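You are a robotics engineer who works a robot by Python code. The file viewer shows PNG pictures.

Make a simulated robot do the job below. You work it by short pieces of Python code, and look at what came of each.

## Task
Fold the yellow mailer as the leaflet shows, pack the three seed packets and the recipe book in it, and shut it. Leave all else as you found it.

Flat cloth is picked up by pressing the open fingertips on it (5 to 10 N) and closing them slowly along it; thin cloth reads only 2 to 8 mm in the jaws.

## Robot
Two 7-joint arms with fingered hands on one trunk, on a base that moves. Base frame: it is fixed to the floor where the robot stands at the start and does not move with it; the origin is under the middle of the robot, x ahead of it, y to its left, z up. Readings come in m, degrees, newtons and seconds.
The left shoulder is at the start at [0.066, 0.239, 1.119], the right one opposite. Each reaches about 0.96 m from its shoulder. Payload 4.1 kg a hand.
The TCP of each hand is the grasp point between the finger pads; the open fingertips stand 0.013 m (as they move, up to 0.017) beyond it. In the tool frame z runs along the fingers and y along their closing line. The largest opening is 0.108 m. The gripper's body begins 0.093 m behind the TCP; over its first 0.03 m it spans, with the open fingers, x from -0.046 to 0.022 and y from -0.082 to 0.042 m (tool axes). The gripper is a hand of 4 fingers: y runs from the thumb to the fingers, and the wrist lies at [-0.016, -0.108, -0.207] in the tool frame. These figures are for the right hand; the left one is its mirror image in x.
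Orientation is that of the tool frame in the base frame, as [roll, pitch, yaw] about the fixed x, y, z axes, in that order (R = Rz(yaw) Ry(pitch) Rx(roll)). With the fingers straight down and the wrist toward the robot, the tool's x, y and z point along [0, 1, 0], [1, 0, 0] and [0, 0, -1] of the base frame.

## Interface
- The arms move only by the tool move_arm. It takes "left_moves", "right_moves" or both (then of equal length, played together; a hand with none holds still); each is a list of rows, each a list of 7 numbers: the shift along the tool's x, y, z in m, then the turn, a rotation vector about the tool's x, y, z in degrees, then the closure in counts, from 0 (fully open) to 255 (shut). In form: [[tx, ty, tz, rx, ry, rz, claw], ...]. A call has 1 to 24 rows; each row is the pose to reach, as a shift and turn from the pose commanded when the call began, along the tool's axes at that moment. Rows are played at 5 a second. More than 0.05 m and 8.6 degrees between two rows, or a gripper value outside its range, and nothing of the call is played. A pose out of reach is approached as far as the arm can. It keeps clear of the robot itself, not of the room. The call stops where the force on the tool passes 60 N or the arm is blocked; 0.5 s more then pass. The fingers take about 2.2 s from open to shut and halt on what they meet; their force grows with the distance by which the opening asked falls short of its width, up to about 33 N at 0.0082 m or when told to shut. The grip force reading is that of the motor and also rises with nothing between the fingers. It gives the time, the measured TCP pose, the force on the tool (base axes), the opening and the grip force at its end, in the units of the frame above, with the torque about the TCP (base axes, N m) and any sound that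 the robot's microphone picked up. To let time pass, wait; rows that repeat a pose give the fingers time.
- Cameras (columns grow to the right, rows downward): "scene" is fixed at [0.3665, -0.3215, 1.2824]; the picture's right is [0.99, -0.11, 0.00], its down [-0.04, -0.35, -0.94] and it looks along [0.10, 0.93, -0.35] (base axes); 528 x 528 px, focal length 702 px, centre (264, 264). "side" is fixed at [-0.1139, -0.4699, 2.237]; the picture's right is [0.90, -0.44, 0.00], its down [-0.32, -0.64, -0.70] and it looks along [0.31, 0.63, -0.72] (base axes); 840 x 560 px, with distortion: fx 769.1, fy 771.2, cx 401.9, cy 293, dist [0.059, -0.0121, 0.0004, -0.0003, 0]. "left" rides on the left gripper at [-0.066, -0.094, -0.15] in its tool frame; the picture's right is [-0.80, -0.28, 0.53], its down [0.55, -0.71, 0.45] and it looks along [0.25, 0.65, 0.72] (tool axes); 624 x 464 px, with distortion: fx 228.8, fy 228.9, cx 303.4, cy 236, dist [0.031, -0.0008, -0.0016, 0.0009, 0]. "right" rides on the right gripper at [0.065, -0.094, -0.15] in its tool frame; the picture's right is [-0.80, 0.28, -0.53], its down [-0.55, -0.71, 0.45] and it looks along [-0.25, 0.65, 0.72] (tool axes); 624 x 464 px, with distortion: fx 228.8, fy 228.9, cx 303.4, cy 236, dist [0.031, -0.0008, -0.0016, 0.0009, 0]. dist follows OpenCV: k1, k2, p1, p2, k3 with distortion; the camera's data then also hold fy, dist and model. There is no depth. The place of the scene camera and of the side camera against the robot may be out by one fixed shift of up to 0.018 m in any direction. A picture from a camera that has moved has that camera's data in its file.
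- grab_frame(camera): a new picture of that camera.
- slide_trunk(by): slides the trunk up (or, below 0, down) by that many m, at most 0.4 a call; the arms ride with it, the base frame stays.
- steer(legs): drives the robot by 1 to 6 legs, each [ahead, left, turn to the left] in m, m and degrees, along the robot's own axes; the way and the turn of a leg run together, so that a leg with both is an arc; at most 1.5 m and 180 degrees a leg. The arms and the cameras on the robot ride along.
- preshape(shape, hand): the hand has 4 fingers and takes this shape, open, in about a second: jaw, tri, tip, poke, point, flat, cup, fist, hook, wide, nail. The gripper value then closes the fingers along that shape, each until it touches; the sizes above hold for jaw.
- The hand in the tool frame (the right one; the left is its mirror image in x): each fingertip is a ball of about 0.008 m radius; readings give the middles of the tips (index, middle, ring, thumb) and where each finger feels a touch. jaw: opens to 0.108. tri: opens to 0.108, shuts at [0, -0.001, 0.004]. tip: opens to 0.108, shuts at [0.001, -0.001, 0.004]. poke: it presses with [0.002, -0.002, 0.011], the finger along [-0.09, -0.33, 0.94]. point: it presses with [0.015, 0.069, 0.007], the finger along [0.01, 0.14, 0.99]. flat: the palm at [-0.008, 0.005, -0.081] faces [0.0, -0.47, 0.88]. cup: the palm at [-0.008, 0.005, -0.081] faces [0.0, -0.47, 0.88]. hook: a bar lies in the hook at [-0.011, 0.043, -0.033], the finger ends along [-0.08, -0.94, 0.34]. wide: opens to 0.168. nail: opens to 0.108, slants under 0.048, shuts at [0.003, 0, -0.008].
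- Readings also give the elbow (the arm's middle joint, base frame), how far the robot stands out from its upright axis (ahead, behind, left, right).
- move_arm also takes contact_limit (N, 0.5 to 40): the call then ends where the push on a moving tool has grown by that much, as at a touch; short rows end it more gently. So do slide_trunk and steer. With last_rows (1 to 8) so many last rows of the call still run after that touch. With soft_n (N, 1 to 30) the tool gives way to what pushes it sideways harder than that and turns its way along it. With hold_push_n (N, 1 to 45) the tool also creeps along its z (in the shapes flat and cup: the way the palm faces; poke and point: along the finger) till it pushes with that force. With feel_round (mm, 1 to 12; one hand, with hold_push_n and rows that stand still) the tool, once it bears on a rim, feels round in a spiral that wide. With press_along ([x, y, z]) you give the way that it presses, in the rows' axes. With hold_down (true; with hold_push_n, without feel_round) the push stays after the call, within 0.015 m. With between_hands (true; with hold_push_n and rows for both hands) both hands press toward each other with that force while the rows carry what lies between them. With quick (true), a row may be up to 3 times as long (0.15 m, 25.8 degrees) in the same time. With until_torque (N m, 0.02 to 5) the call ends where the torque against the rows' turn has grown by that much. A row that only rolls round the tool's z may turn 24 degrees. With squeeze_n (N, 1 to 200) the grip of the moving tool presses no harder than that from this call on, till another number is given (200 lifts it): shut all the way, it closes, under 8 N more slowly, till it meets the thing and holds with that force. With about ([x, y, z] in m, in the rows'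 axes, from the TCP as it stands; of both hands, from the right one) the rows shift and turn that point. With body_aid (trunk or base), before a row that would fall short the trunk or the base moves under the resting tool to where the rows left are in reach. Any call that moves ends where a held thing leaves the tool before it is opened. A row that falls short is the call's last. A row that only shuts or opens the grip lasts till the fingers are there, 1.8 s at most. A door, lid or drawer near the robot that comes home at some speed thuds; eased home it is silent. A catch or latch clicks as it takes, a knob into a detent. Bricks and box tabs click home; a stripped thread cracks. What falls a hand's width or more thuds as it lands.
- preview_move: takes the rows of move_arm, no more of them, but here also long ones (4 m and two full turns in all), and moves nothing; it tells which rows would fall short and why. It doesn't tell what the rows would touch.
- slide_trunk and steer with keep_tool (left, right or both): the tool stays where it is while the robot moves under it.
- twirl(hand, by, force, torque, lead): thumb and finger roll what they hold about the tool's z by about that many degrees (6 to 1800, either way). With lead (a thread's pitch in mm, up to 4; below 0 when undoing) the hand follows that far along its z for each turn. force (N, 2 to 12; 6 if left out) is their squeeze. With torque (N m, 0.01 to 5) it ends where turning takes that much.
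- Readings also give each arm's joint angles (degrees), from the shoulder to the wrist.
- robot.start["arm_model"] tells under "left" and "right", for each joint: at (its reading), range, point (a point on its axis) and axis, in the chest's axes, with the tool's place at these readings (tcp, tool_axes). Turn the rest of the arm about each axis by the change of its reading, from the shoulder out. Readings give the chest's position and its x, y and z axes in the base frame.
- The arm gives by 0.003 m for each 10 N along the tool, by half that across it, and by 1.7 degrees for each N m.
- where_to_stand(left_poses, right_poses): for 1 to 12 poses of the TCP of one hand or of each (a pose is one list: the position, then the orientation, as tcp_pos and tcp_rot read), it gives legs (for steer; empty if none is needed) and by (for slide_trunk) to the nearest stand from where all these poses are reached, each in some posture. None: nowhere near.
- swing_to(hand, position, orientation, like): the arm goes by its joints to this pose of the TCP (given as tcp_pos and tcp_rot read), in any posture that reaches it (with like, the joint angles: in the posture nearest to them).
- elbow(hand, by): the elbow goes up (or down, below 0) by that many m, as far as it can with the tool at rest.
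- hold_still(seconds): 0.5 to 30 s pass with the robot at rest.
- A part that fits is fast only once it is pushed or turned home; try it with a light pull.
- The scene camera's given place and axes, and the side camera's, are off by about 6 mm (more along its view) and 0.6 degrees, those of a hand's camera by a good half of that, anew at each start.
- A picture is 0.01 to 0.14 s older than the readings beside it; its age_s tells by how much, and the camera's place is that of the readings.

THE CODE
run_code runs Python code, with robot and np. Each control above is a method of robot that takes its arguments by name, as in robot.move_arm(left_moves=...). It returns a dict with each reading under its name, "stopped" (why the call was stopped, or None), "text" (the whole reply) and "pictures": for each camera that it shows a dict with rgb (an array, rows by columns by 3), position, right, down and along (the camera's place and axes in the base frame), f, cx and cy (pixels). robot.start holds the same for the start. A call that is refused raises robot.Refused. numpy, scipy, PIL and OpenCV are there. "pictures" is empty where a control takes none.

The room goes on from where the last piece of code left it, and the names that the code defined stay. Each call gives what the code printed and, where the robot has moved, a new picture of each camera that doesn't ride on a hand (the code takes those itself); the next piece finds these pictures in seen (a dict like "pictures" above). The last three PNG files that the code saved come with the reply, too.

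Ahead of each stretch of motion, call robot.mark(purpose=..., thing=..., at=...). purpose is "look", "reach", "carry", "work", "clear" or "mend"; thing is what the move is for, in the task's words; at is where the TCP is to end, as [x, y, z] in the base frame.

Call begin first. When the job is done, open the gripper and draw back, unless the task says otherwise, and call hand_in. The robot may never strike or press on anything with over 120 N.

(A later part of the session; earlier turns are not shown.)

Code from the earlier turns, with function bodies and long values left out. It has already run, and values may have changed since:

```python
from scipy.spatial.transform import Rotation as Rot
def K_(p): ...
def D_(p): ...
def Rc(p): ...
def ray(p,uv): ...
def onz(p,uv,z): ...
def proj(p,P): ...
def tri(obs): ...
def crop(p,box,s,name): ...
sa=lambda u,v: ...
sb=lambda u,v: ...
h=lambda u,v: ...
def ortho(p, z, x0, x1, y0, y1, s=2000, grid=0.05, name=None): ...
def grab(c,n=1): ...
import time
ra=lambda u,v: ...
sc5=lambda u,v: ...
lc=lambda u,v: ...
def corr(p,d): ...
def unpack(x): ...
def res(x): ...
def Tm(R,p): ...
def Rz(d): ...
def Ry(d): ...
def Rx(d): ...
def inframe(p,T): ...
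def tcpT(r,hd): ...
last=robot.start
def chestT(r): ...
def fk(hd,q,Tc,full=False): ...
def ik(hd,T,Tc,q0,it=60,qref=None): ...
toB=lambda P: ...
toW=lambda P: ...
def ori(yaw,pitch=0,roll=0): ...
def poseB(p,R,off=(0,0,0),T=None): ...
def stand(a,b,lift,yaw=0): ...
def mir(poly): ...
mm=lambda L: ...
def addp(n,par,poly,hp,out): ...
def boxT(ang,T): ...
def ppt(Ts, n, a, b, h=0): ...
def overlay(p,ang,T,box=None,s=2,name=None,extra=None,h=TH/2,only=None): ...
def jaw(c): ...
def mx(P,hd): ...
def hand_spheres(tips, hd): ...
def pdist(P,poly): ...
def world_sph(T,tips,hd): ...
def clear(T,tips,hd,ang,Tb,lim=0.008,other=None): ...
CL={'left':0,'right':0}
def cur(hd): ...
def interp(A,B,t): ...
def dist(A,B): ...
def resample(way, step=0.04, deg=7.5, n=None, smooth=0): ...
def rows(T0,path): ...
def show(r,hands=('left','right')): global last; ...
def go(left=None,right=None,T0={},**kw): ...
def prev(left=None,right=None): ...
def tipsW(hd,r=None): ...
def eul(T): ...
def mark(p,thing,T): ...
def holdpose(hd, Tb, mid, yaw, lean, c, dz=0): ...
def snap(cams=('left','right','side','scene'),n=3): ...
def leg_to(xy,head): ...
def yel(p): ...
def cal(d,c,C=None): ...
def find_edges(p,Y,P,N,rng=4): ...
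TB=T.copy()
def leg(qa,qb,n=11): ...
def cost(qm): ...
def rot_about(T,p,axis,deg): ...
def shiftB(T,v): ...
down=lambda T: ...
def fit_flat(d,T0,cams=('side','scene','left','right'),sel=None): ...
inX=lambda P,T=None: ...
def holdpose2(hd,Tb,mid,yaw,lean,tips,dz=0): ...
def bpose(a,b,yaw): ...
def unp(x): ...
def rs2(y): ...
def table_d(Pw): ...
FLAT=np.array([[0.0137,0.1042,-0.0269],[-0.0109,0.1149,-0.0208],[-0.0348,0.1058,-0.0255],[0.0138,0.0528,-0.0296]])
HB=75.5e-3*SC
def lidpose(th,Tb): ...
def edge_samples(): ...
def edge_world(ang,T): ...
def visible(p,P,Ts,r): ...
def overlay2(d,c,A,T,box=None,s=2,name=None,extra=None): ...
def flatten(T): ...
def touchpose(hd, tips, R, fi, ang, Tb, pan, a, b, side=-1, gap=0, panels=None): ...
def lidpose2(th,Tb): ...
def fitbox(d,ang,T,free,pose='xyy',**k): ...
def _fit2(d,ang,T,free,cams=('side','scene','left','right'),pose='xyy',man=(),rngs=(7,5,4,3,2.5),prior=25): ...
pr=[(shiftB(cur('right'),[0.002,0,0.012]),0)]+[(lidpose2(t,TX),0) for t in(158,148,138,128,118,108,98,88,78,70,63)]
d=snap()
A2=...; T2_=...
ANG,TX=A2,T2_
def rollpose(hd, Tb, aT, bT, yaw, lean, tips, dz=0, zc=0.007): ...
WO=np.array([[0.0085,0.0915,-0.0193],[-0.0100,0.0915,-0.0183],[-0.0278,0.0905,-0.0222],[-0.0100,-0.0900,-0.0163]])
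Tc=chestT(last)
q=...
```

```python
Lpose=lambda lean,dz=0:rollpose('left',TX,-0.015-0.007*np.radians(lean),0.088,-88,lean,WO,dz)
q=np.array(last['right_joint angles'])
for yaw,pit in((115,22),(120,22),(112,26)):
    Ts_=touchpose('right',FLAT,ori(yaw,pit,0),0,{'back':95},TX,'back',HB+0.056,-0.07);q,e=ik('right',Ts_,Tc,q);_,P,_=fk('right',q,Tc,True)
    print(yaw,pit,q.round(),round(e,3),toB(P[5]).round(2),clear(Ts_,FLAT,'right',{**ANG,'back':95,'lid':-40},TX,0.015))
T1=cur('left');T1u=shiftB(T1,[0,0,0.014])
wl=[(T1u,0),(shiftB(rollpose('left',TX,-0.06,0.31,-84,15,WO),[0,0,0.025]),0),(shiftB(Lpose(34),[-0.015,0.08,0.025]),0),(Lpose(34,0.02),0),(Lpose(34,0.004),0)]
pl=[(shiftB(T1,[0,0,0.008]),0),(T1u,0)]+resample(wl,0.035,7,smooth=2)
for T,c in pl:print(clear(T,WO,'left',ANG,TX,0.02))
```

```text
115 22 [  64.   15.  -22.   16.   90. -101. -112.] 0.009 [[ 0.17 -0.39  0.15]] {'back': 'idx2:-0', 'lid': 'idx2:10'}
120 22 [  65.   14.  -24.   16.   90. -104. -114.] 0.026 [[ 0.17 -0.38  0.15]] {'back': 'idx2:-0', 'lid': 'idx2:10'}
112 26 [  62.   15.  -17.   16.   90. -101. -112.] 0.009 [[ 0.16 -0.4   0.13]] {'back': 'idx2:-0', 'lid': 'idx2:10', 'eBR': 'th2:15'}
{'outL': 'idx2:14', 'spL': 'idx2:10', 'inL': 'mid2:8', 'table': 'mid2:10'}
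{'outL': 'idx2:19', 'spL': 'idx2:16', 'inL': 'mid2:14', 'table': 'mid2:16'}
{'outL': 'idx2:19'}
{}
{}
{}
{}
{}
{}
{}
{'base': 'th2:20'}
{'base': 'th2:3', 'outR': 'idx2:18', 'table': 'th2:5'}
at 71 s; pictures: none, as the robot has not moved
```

```python
Ts_=touchpose('right',FLAT,ori(104,22,0),0,{'back':94},TX,'back',HB+0.056,-0.068)
print(clear(Ts_,FLAT,'right',{**ANG,'back':95,'lid':-40},TX,0.015),clear(Ts_,FLAT,'right',ANG,TX,0.015))
n=len(pl);pr=resample([(cur('right'),0),(shiftB(Ts_,[0.02,0,0]),0),(Ts_,0)],n=n,smooth=1)
print([clear(T,FLAT,'right',ANG,TX,0.005) for T,c in pr])
t=robot.preview_move(left_moves=rows(cur('left'),pl),right_moves=rows(cur('right'),pr))['text'];print(t)
if t.startswith('every'):
    mark('mend','yellow mailer: bend the leaning lid back',Lpose(34));go(left=pl,right=pr)
    T1=cur('left');go(left=[(T1,0)]*5,hold_push_n=14,press_along=down(T1),hold_down=True)
    d=snap();A2,T2_=fitbox(d,ANG,TX,['back','lid'],rngs=(9,7,5,3,2.5));print((inX(tipsW('left'),T2_)*1000).round(1),(inX(tipsW('right'),T2_)*1000).round(1))
    overlay2(d,'right',A2,T2_,None,2,'b.png')
```

```text
{'back': 'idx2:1', 'lid': 'idx2:10', 'eBR': 'th1:8', 'wR': 'idx1:11'} {'back': 'idx2:3', 'lid': 'idx2:12', 'eBR': 'th1:11'}
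[{}, {}, {}, {}, {}, {}, {}, {}, {}, {}, {}, {'back': 'idx2:3'}]
every row is in reach
left fingertips at the last pose, as now bent (base frame): [[0.448, 0.183, 0.813], [0.463, 0.188, 0.824], [0.475, 0.192, 0.836], [0.399, 0.358, 0.826]]
right fingertips at the last pose, as now bent (base frame): [[0.549, 0.242, 0.898], [0.562, 0.265, 0.898], [0.59, 0.269, 0.899], [0.574, 0.201, 0.883]]
t 73.9 stopped: stopped in row 12 (left hand): the force on the tool passed its limit at 62 N (the readings are from after the stop); the commanded pose is now the measured one {"left joints allow a turn about the tool's z of": [250.0, -50.0], "right joints allow a turn about the tool's z of": [250.0, -20.0], 'the right forearm leant on something, up to 34 N': '', 'stops so far': '1, the hardest at 62 N', 'stopped in row 12 (left hand)': 'the force on the tool passed its limit at 62 N (the readings are from after the stop); the commanded pose is now the measured one'}
  left B [-70.5 -85.2  -8.5] F [-1.3 12.5 17.8] M [-1.05  0.2   0.03] w 0.1669 g 0.1 q [ 17  29 -53 121  19 -54 -29] elb [-0.38  0.3   0.1 ] {'left_touch': [[-0.0111, 0.0899, -0.0093], None, None, [0.0072, -0.0909, -0.0106]]}
  right B [  77.3 -245.    -5. ] F [ 2.3 -1.4  2.4] M [-0.1   0.26  0.23] w 0.1039 g 0.1 q [ 48  26 -26  53  99 -91 -88] elb [-0.19 -0.45  0.22] {'right_touch': [None, None, None, [0.0259, -0.0156, -0.0881]]}
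t 75.5 stopped: None {'left_mean force': [-2.44, 16.53, 14.26], 'left_still pressing with': 14, 'right_mean force': [2.65, 1.98, 2.23], "left joints allow a turn about the tool's z of": [250.0, -50.0], 'the right forearm leant on something, up to 15 N': '', 'stops so far': '1, the hardest at 62 N'}
  left B [-67.4 -84.7  -9.8] F [ 3.8 16.9 11.8] M [-0.78  0.18  0.14] w 0.168 g 0.0 q [ 17  29 -53 121  18 -55 -28] elb [-0.38  0.29  0.1 ] {'left_touch': [[-0.0127, 0.0965, -0.0136], None, None, [0.0081, -0.0919, -0.0104]]}
  right B [  75.2 -244.5   -1.4] F [1.7 1.  3.3] M [-0.27  0.24  0.16] w 0.1039 g 0.0 q [ 48  26 -26  54  99 -91 -88] elb [-0.2  -0.45  0.22] {'right_touch': [None, None, None, [0.0243, -0.017, -0.0865]]}
box [ -54.1 -114.9   -0.4] rpy [0.  0.  5.8] {'back': (107.3, 0), 'lid': (16.7, 0)} res 1.16
[[-32.5 -57.3   7.8]
 [-16.7 -58.9  18.2]
 [ -3.6 -59.2  30.4]
 [ -6.5 122.2   4.8]] [[  87.6  -58.    60.8]
 [ 108.6  -41.6   60. ]
 [ 135.6  -48.2   61.3]
 [  95.5 -106.2   45.8]]
at 76 s; hardest force stop 62 N; pictures: scene, side, b.png
```

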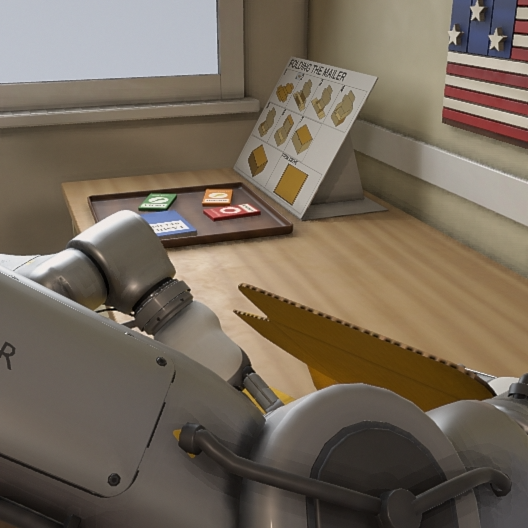

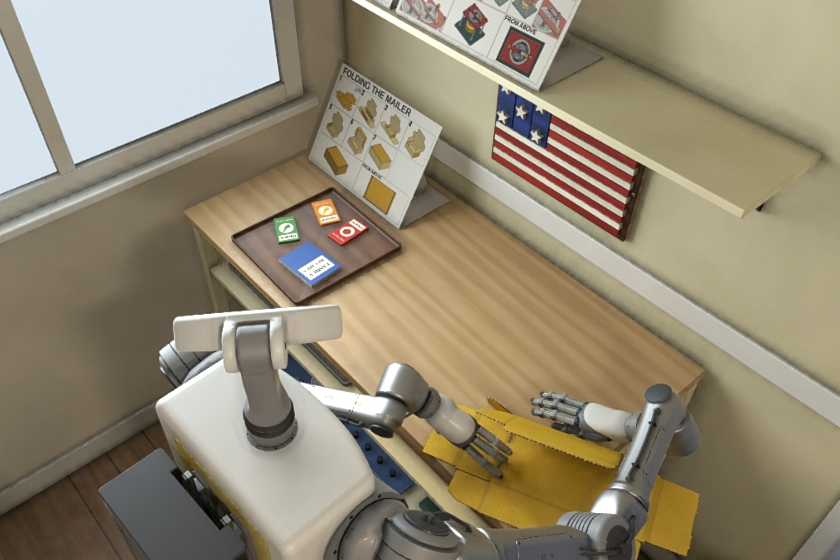

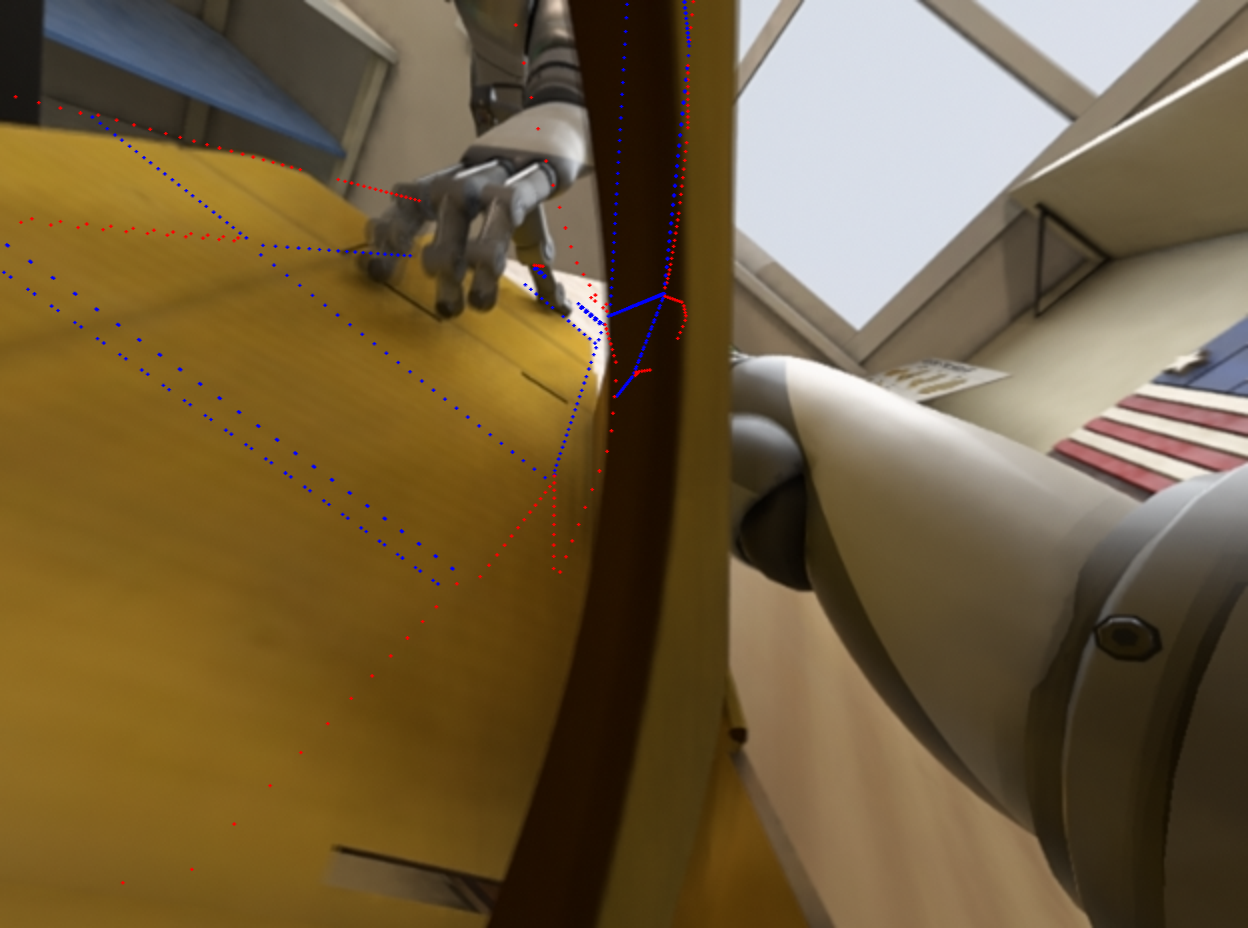

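```python
d=snap(n=1);crop(d['side'],(400,350,720,560),4,'a.png');crop(d['left'],(0,0,624,464),2,'b.png');crop(d['right'],(0,0,624,464),2,'c.png')
print(robot.preview_move(left_moves=[[0,0,0,0,0,0,0]],right_moves=[[0,0,0,0,0,0,0]])['text']);print(tipsW('left').round(3),tipsW('right').round(3))
print(robot.preview_move(left_moves=[[0,0,0,0,0,0,0]]).keys())
```

```text
every row is in reach
left fingertips at the last pose, as now bent (base frame): [[0.433, 0.172, 0.846], [0.457, 0.194, 0.85], [0.468, 0.199, 0.863], [0.396, 0.366, 0.841]]
right fingertips at the last pose, as now bent (base frame): [[0.553, 0.241, 0.901], [0.567, 0.265, 0.9], [0.594, 0.269, 0.901], [0.579, 0.2, 0.887]]
[[0.443 0.195 0.85 ]
 [0.458 0.2   0.86 ]
 [0.471 0.204 0.873]
 [0.397 0.37  0.847]] [[0.554 0.241 0.903]
 [0.567 0.265 0.902]
 [0.594 0.269 0.904]
 [0.58  0.2   0.888]]
dict_keys(['stopped', 'text', 'every row is in reach', 'left fingertips at the last pose, as now bent (base frame)', 'pictures'])
at 76 s; pictures: scene, side, a.png, b.png, c.png
```

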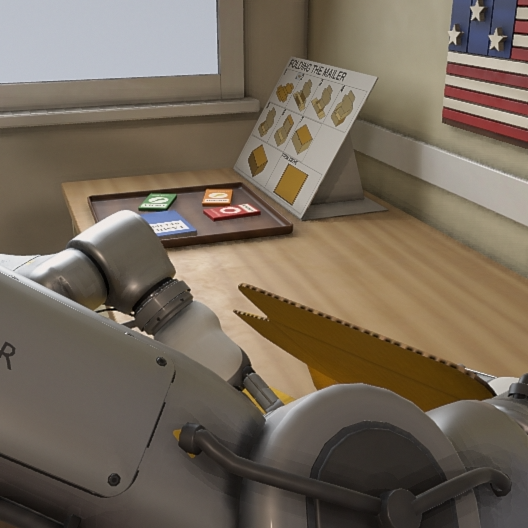

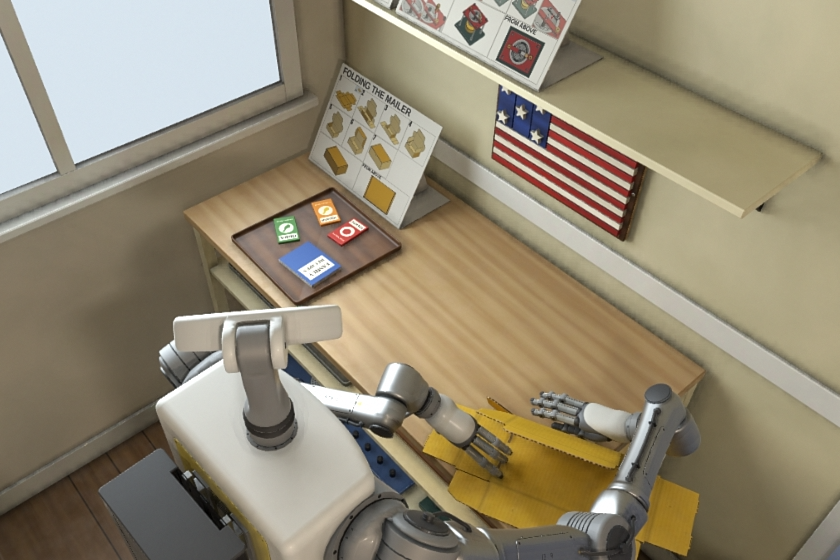

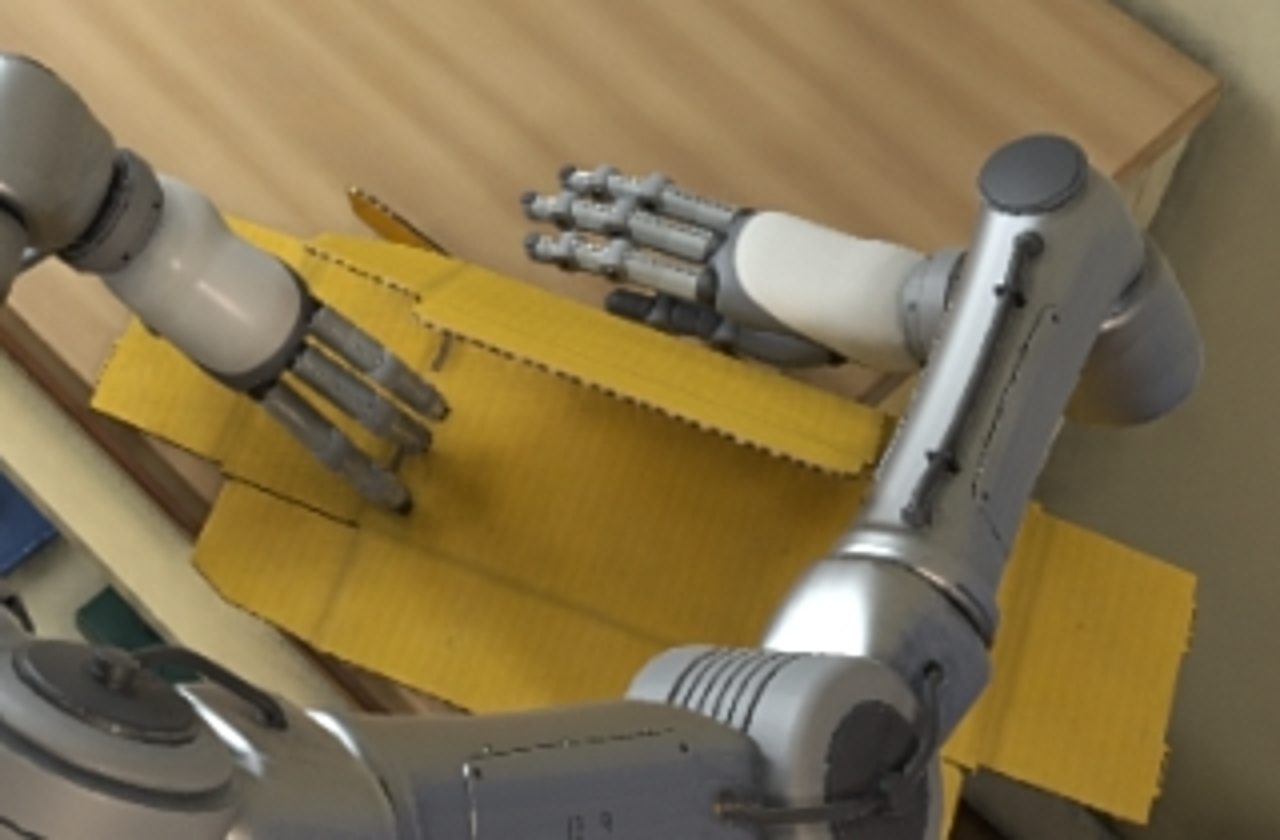

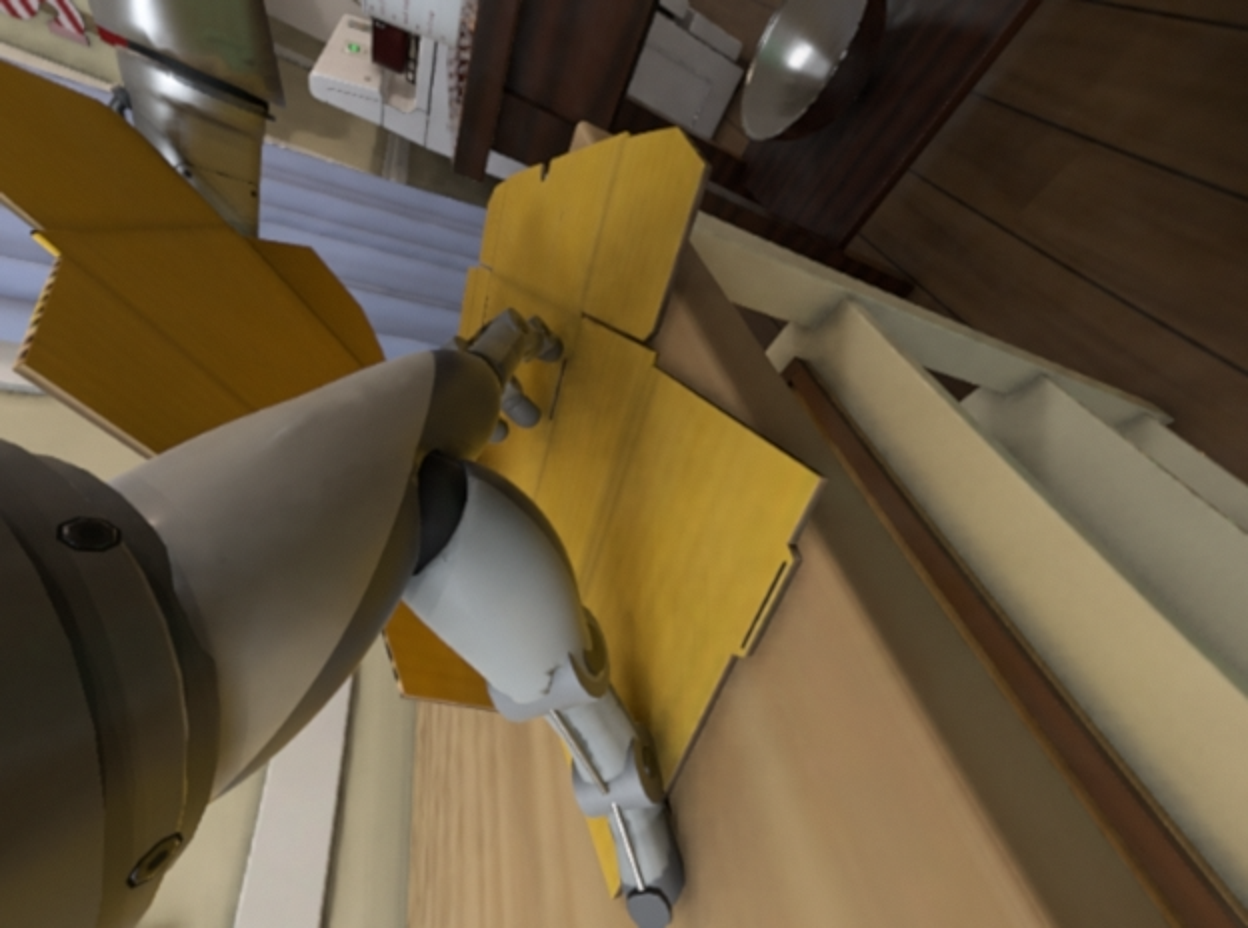

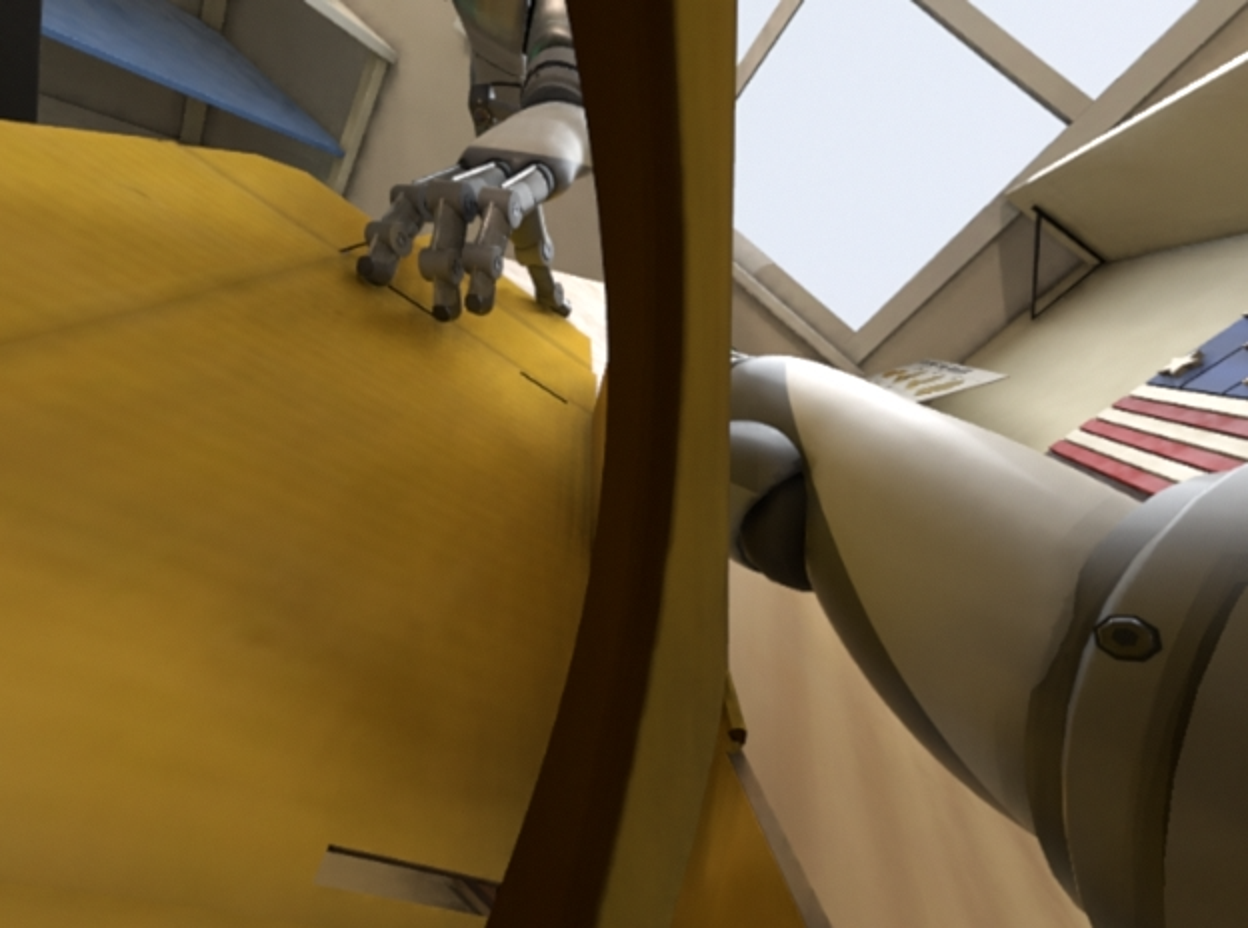

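```python
r=robot.grab_frame(camera='side');print([k for k in r])
def grab(c,n=1):
    global last
    acc=None
    for i in range(n):
        r=robot.grab_frame(camera=c);p=r['pictures'][c]
        acc=p['rgb'].astype(float) if acc is None else acc+p['rgb']
    if 'left_tcp_pos' in r: last=r
    p=dict(p);p['rgb']=np.clip(acc/n+.5,0,255).astype('u1');return p
d=snap(n=1)
if 'left_tcp_pos' in r: show(r)
s4=lambda u,v:(400+u/4-.5,350+v/4-.5)
man=[('side','inL',-70,266.5,s4(92,404)),('side','inR',70,-266.5,s4(1197,577)),('side','inR',-70,-266.5,s4(1147,822)),('side','base',-76.5,115,s4(358,525)),('left','inL',-70,266.5,h(825,480)),('left','base',-76.5,115,h(583,315)),('left','wL',266,170,h(20,367)),('left','wL',289,107,h(57,252)),('side','eBL',130,186,s4(352,188)),('left','wR',266,-170,h(311,246))]
A2,T2_=fitbox(d,{'back':110,'lid':30,'wR':10,'eBL':-19,'eBR':-19},bpose(-0.04,-0.29,20),['back','lid','wR','eBL','tuck'],man=man,rngs=(4,3,2.5))
overlay2(d,'side',A2,T2_,(400,350,720,560),4,'a.png');overlay2(d,'left',A2,T2_,None,2,'b.png');print((inX(tipsW('left'),T2_)*1000).round(1))
```

```text
['stopped', 'text', 'taken', 'pictures']
box [  -8.6 -271.1    0. ] rpy [ 0.   0.  21.1] {'back': (114.0, 0), 'lid': (18.9, 0), 'wR': (16.3, 13), 'eBL': (-19.2, 23), 'tuck': (-2.0, 87)} res 0.72
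[[-32.7 115.5   7.4]
 [-17.9 109.7  17.8]
 [ -5.3 106.   30. ]
 [ 39.6 281.8   4.4]]
at 76 s; pictures: a.png, b.png
```

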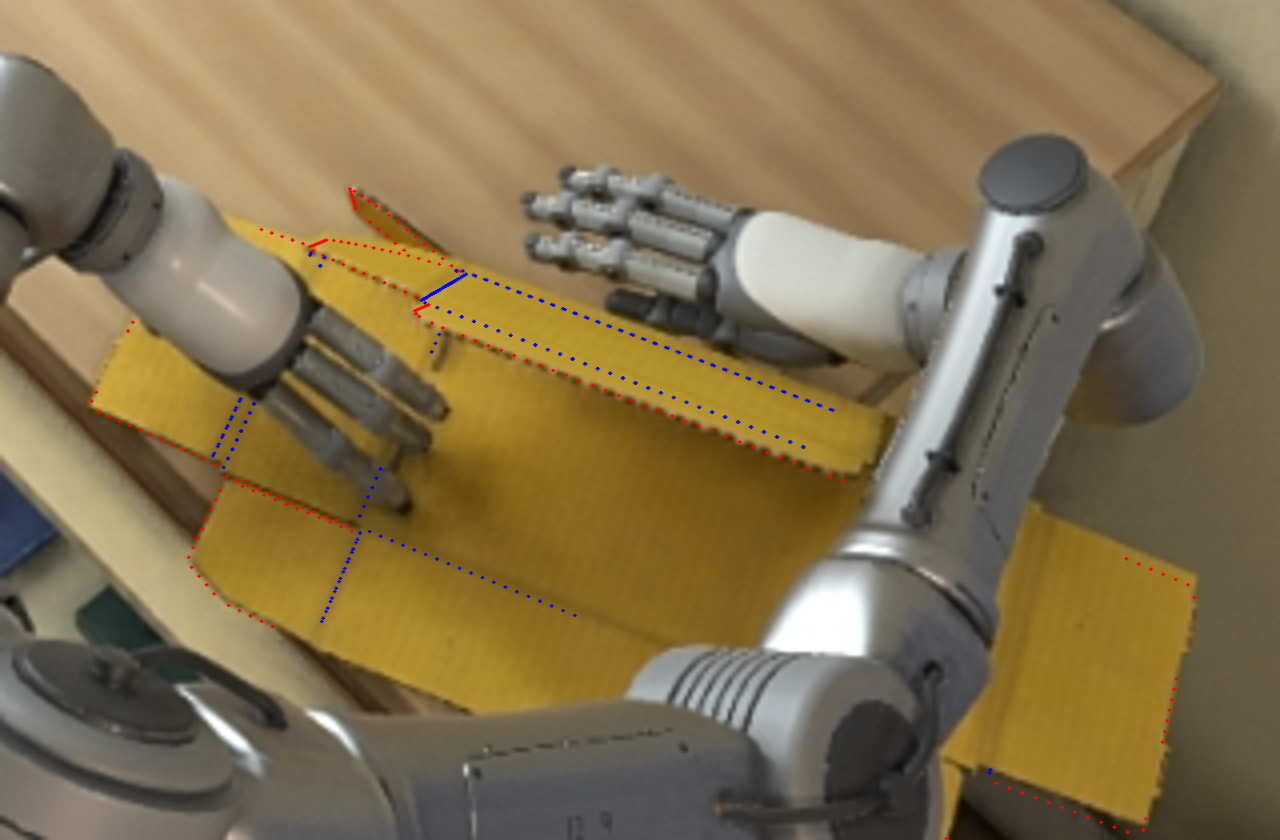

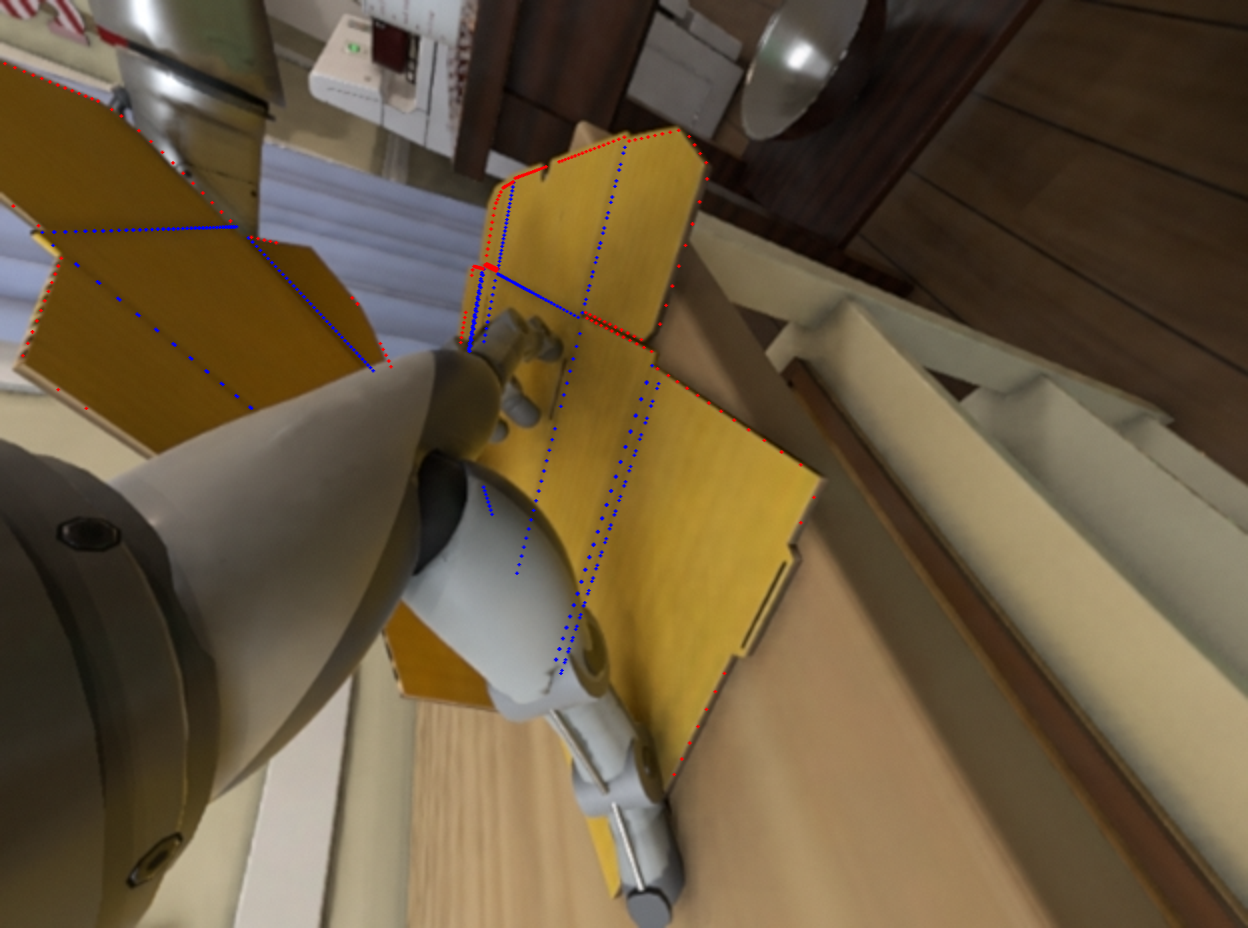

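```python
import re,ast
def ptips(hd,row):
    t=robot.preview_move(**{hd+'_moves':[row]})['text']
    l=[x for x in t.split('\n') if x.startswith(hd+' fingertips')][0];return np.array(ast.literal_eval(l.split(': ',1)[1]))
def cmd(hd):
    c=int(CL[hd]);P0=ptips(hd,[0,0,0,0,0,0,c]);ax=[]
    for i in range(3):
        v=[0,0,0,0,0,0,c];v[i]=2.0;ax.append((ptips(hd,v)-P0).mean(0)/2)
    u,s,vt=np.linalg.svd(np.array(ax).T);S_=[P0]
    for i in range(3):
        v=[0,0,0,0,0,0,c];v[3+i]=180.0;S_.append(ptips(hd,v))
    return Tm(u@vt,np.mean(S_,axis=(0,1)))
for hd in('left','right'):
    T=cmd(hd);print(hd,toB(T[:3,3])*1000,toB(cur(hd)[:3,3])*1000,Rot.from_matrix(T[:3,:3]@cur(hd)[:3,:3].T).as_rotvec(degrees=True)@TB[:3,:3])
def go(left=None,right=None,check=True,**kw):
    a={}
    for hd,p in(('left',left),('right',right)):
        if p is not None:a[hd+'_moves']=rows(cmd(hd),p)
    if check:
        t=robot.preview_move(**a)['text']
        if not t.startswith('every'): print(t);raise RuntimeError('not in reach')
    r=robot.move_arm(**a,**kw)
    for hd,p in(('left',left),('right',right)):
        if p is not None:CL[hd]=p[-1][1]
    return show(r)
def prev(left=None,right=None):
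    a={hd+'_moves':rows(cmd(hd),p) for hd,p in(('left',left),('right',right)) if p is not None}
    t=robot.preview_move(**a)['text'];print(t.split('\n')[0] if t.startswith('every') else t);return t.startswith('every')
```

```text
Traceback (most recent call last):
  File "code51", line 15, in <module>
    T=cmd(hd);print(hd,toB(T[:3,3])*1000,toB(cur(hd)[:3,3])*1000,Rot.from_matrix(T[:3,:3]@cur(hd)[:3,:3].T).as_rotvec(degrees=True)@TB[:3,:3])
  File "code51", line 9, in cmd
    v=[0,0,0,0,0,0,c];v[i]=2.0;ax.append((ptips(hd,v)-P0).mean(0)/2)
                                          ~~~~~^^^^^^
  File "code51", line 4, in ptips
    t=robot.preview_move(**{hd+'_moves':[row]})['text']
      ~~~~~~~~~~~~~~~~~~^^^^^^^^^^^^^^^^^^^^^^^
Refused: 2.0 is not a number from -1.5 to 1.5
at 76 s; pictures: scene, side
```

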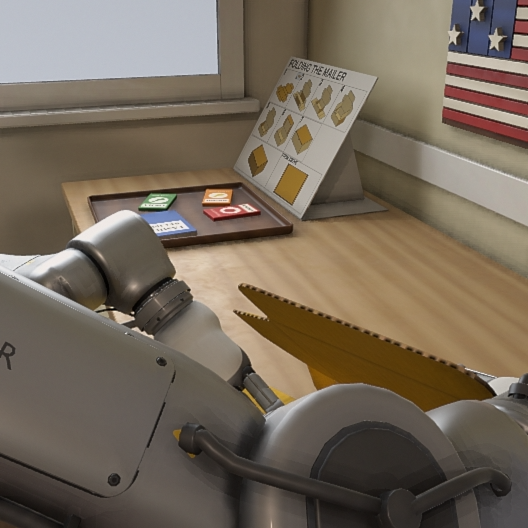

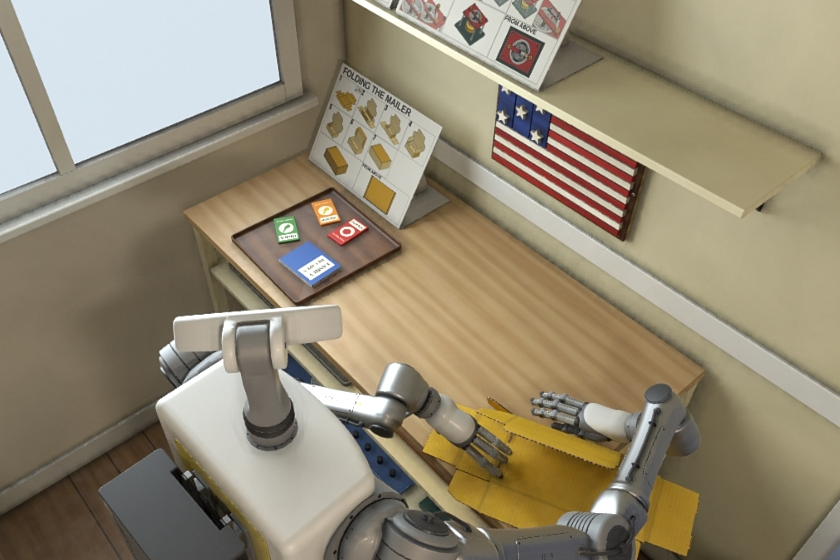

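```python
def cmd(hd):
    c=int(CL[hd]);P0=ptips(hd,[0,0,0,0,0,0,c]);ax=[]
    for i in range(3):
        v=[0,0,0,0,0,0,c];v[i]=1.0;ax.append((ptips(hd,v)-P0).mean(0))
    u,s,vt=np.linalg.svd(np.array(ax).T);S_=[P0]
    for i in range(3):
        v=[0,0,0,0,0,0,c];v[3+i]=179.99;S_.append(ptips(hd,v))
    return Tm(u@vt,np.mean(S_,axis=(0,1)))
def go(left=None,right=None,check=True,**kw):
    a={}
    for hd,p in(('left',left),('right',right)):
        if p is not None:a[hd+'_moves']=rows(cmd(hd),p)
    if check:
        t=robot.preview_move(**a)['text']
        if not t.startswith('every'): print(t);raise RuntimeError('not in reach')
    r=robot.move_arm(**a,**kw)
    for hd,p in(('left',left),('right',right)):
        if p is not None:CL[hd]=p[-1][1]
    return show(r)
def prev(left=None,right=None):
    a={hd+'_moves':rows(cmd(hd),p) for hd,p in(('left',left),('right',right)) if p is not None}
    t=robot.preview_move(**a)['text'];print(t.split('\n')[0] if t.startswith('every') else t);return t.startswith('every')
t0=time.time()
for hd in('left','right'):
    T=cmd(hd);print(hd,toB(T[:3,3])*1000,toB(cur(hd)[:3,3])*1000,Rot.from_matrix(T[:3,:3]@cur(hd)[:3,:3].T).as_rotvec(degrees=True)@TB[:3,:3])
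print(time.time()-t0)
ANG,TX=A2,T2_
print(inX(ptips('left',[0]*7))*1000)
```

```text
left [[-70.41625471 -89.15031898 -17.66081648]] [[-67.376511   -84.65127859  -9.76081648]] [ 1.08483861  0.06055238 -0.47523211]
right [[  74.27156409 -243.86573797   -4.53581648]] [[  75.18617825 -244.54377259   -1.36081648]] [ 0.5150142  -0.17094131 -0.29285572]
12.447874546051025
[[-54.92591584 103.93102709   3.33918352]
 [-22.45161391 106.25905506   7.33918352]
 [-10.725757   103.34284527  20.33918352]
 [ 36.61071391 278.93401396  -1.66081648]]
at 76 s; pictures: scene, side
```

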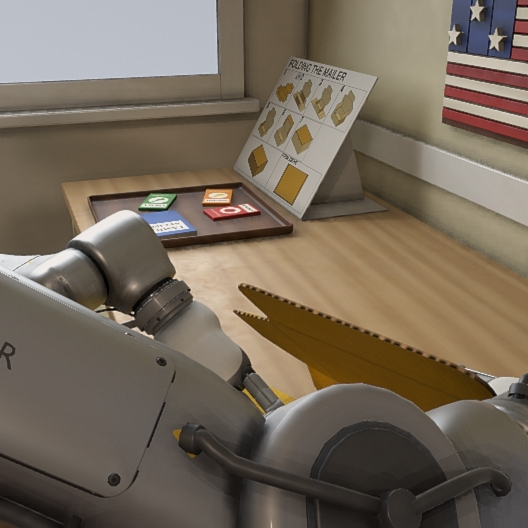

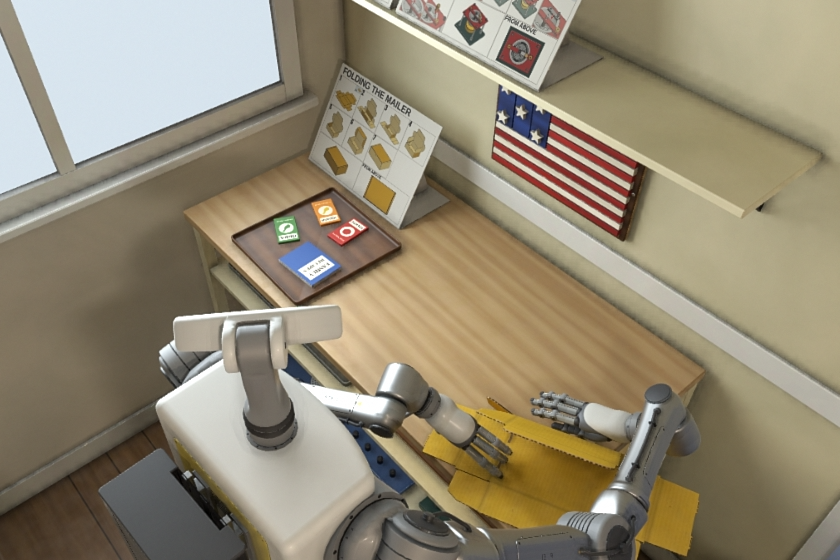

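```python
T1=cmd('left');piv=(T1@np.r_[mx(WO,'left')[0],1])[:3]
ya=TB[:3,:3]@[1,0,0];yb=TB[:3,:3]@[0,1,0]
T2=rot_about(rot_about(T1,piv,yb,14),piv,ya,5);T2=shiftB(T2,[0,0.008,0.003])
print((toB(mx(WO,'left')@T1[:3,:3].T+T1[:3,3])*1000).round(),(toB(mx(WO,'left')@T2[:3,:3].T+T2[:3,3])*1000).round())
v=np.array([-0.018,0.085,0])
pl=[(interp(T1,T2,k/5),0) for k in range(1,6)]+[(shiftB(T2,v*k/18),0) for k in range(1,19)]
mark('mend','yellow mailer: draw it back onto the bench',pl[-1][0])
go(left=pl,hold_push_n=7,press_along=down(T1),hold_down=True)
d=snap();A2,T2_=fitbox(d,{**ANG,'back':100,'lid':26},bpose(-0.032,-0.19,17),['back','lid','wR'],rngs=(16,12,9,7,5,3,2.5))
overlay2(d,'side',A2,T2_,(360,320,720,560),3.5,'a.png');overlay2(d,'left',A2,T2_,None,2,'b.png');print((inX(tipsW('left'),T2_)*1000).round(1))
```

```text
[[ -84. -181.   -2.]
 [ -68. -180.    7.]
 [ -55. -177.   20.]
 [ -75.    1.   -3.]] [[ -84. -173.    1.]
 [ -66. -172.    6.]
 [ -50. -171.   16.]
 [ -76.    9.   14.]]
t 81.1 stopped: None {'left_still pressing with': 7, "left joints allow a turn about the tool's z of": [240.0, -90.0], 'the right forearm leant on something, up to 16 N': '', 'stops so far': '1, the hardest at 62 N'}
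  left B [-93.2   4.2  -7. ] F [ 0.6 -3.1  5.8] M [-0.5   0.06  0.03] w 0.1681 g 0.0 q [ 20  41 -48 127  40 -63 -27] elb [-0.37  0.36  0.15] {'left_touch': [[-0.0113, 0.0954, -0.015], None, None, None]}
  right B [  75.3 -244.1   -5.3] F [1.  0.4 0. ] M [-0.01 -0.01 -0.02] w 0.1039 g 0.1 q [ 47  26 -25  55  99 -91 -88] elb [-0.2  -0.45  0.22] {}
box [ -32.2 -185.7    0. ] rpy [ 0.   0.  15.8] {'back': (85.4, 0), 'lid': (45.0, 0), 'wR': (57.2, 53)} res 0.94
[[-41.7 111.8   6. ]
 [-24.5 108.   11.3]
 [ -9.4 103.9  20. ]
 [ 16.2 285.8  14.6]]
at 81 s; pictures: scene, side, a.png, b.png
```

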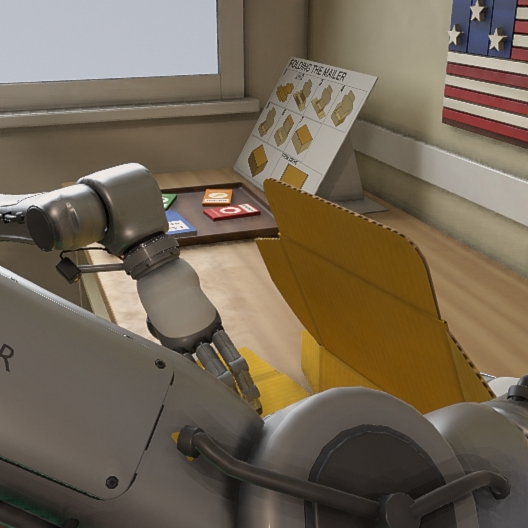

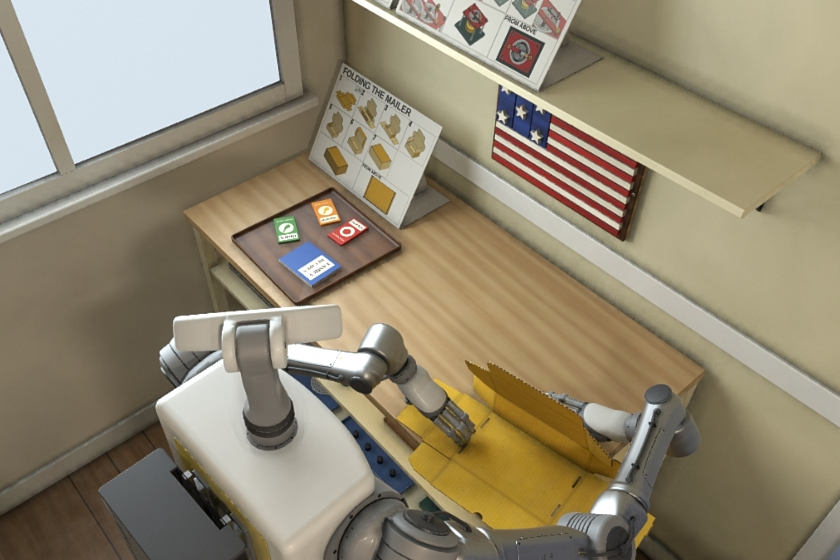

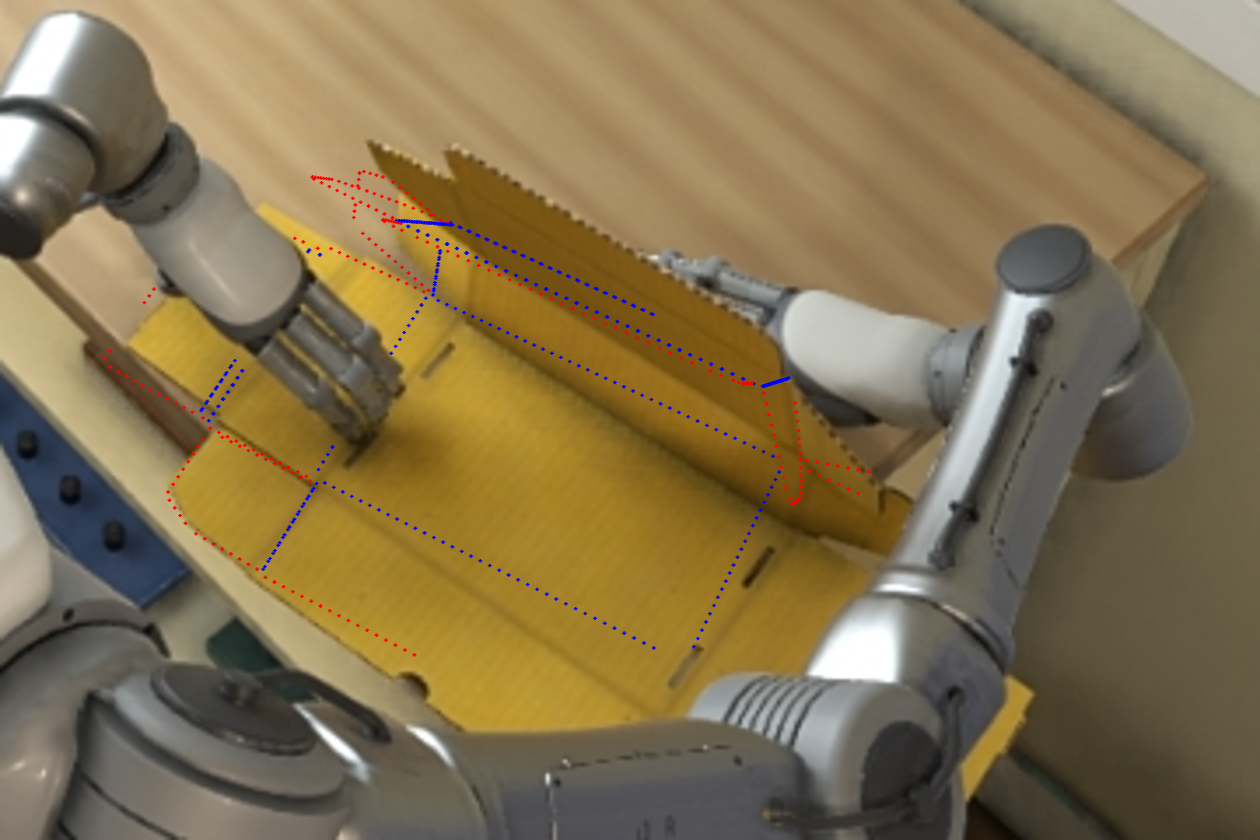

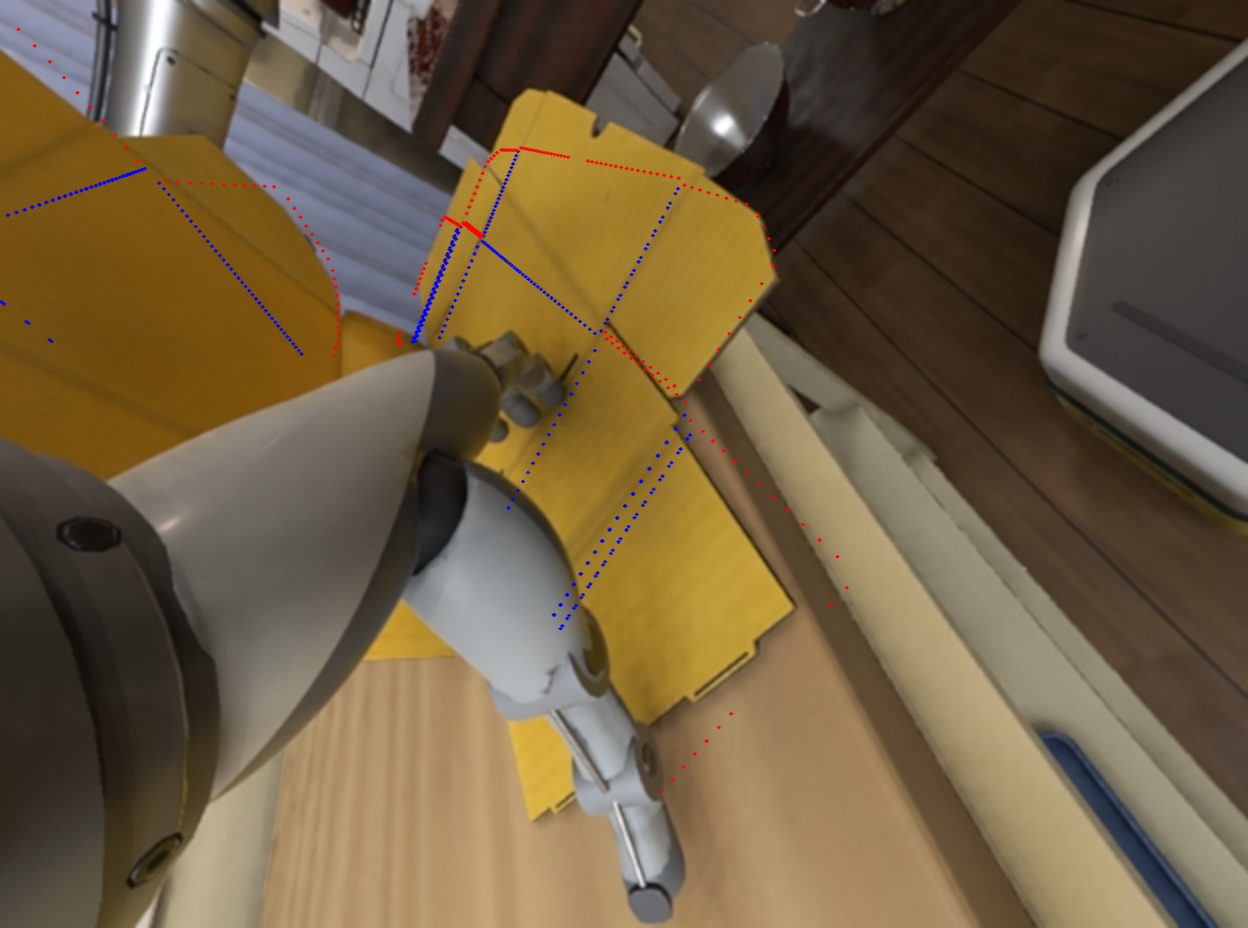

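```python
s35=lambda u,v:(360+u/3.5-.5,320+v/3.5-.5)
man=[('side','inL',-70,266.5,s35(128,340)),('side','inL',70,266.5,s35(263,204)),('side','base',55,-110.5,s35(772,550)),('side','base',25,-110.5,s35(745,586)),('left','inL',-70,266.5,h(795,607)),('left','inL',70,266.5,h(532,821)),('left','base',-76.5,115,h(608,323)),('side','wL',266,170,s35(368,143)),('left','wR',266,-170,h(205,137)),('scene','wL',266,170,(256,239)),('scene','lid',150,107,(319,343))]
A2,T2_=fitbox(d,{**ANG,'back':92,'lid':25},bpose(-0.04,-0.19,8),['back','lid','wR','eBL','eBR'],man=man,rngs=(5,4,3,2.5))
overlay2(d,'side',A2,T2_,(360,320,720,560),3.5,'a.png');overlay2(d,'scene',A2,T2_,None,2,'b.png');print((inX(tipsW('left'),T2_)*1000).round(1));ANG,TX=A2,T2_
```

```text
box [ -52.  -205.6    0. ] rpy [0.  0.  7.1] {'back': (88.3, 0), 'lid': (25.1, 0), 'wR': (18.7, 59), 'eBL': (-18.8, 54), 'eBR': (-18.0, 50)} res 0.48
[[-36.1 121.5   6. ]
 [-18.5 120.5  11.3]
 [ -3.  118.7  20. ]
 [ -5.3 302.3  14.6]]
at 81 s; pictures: a.png, b.png
```

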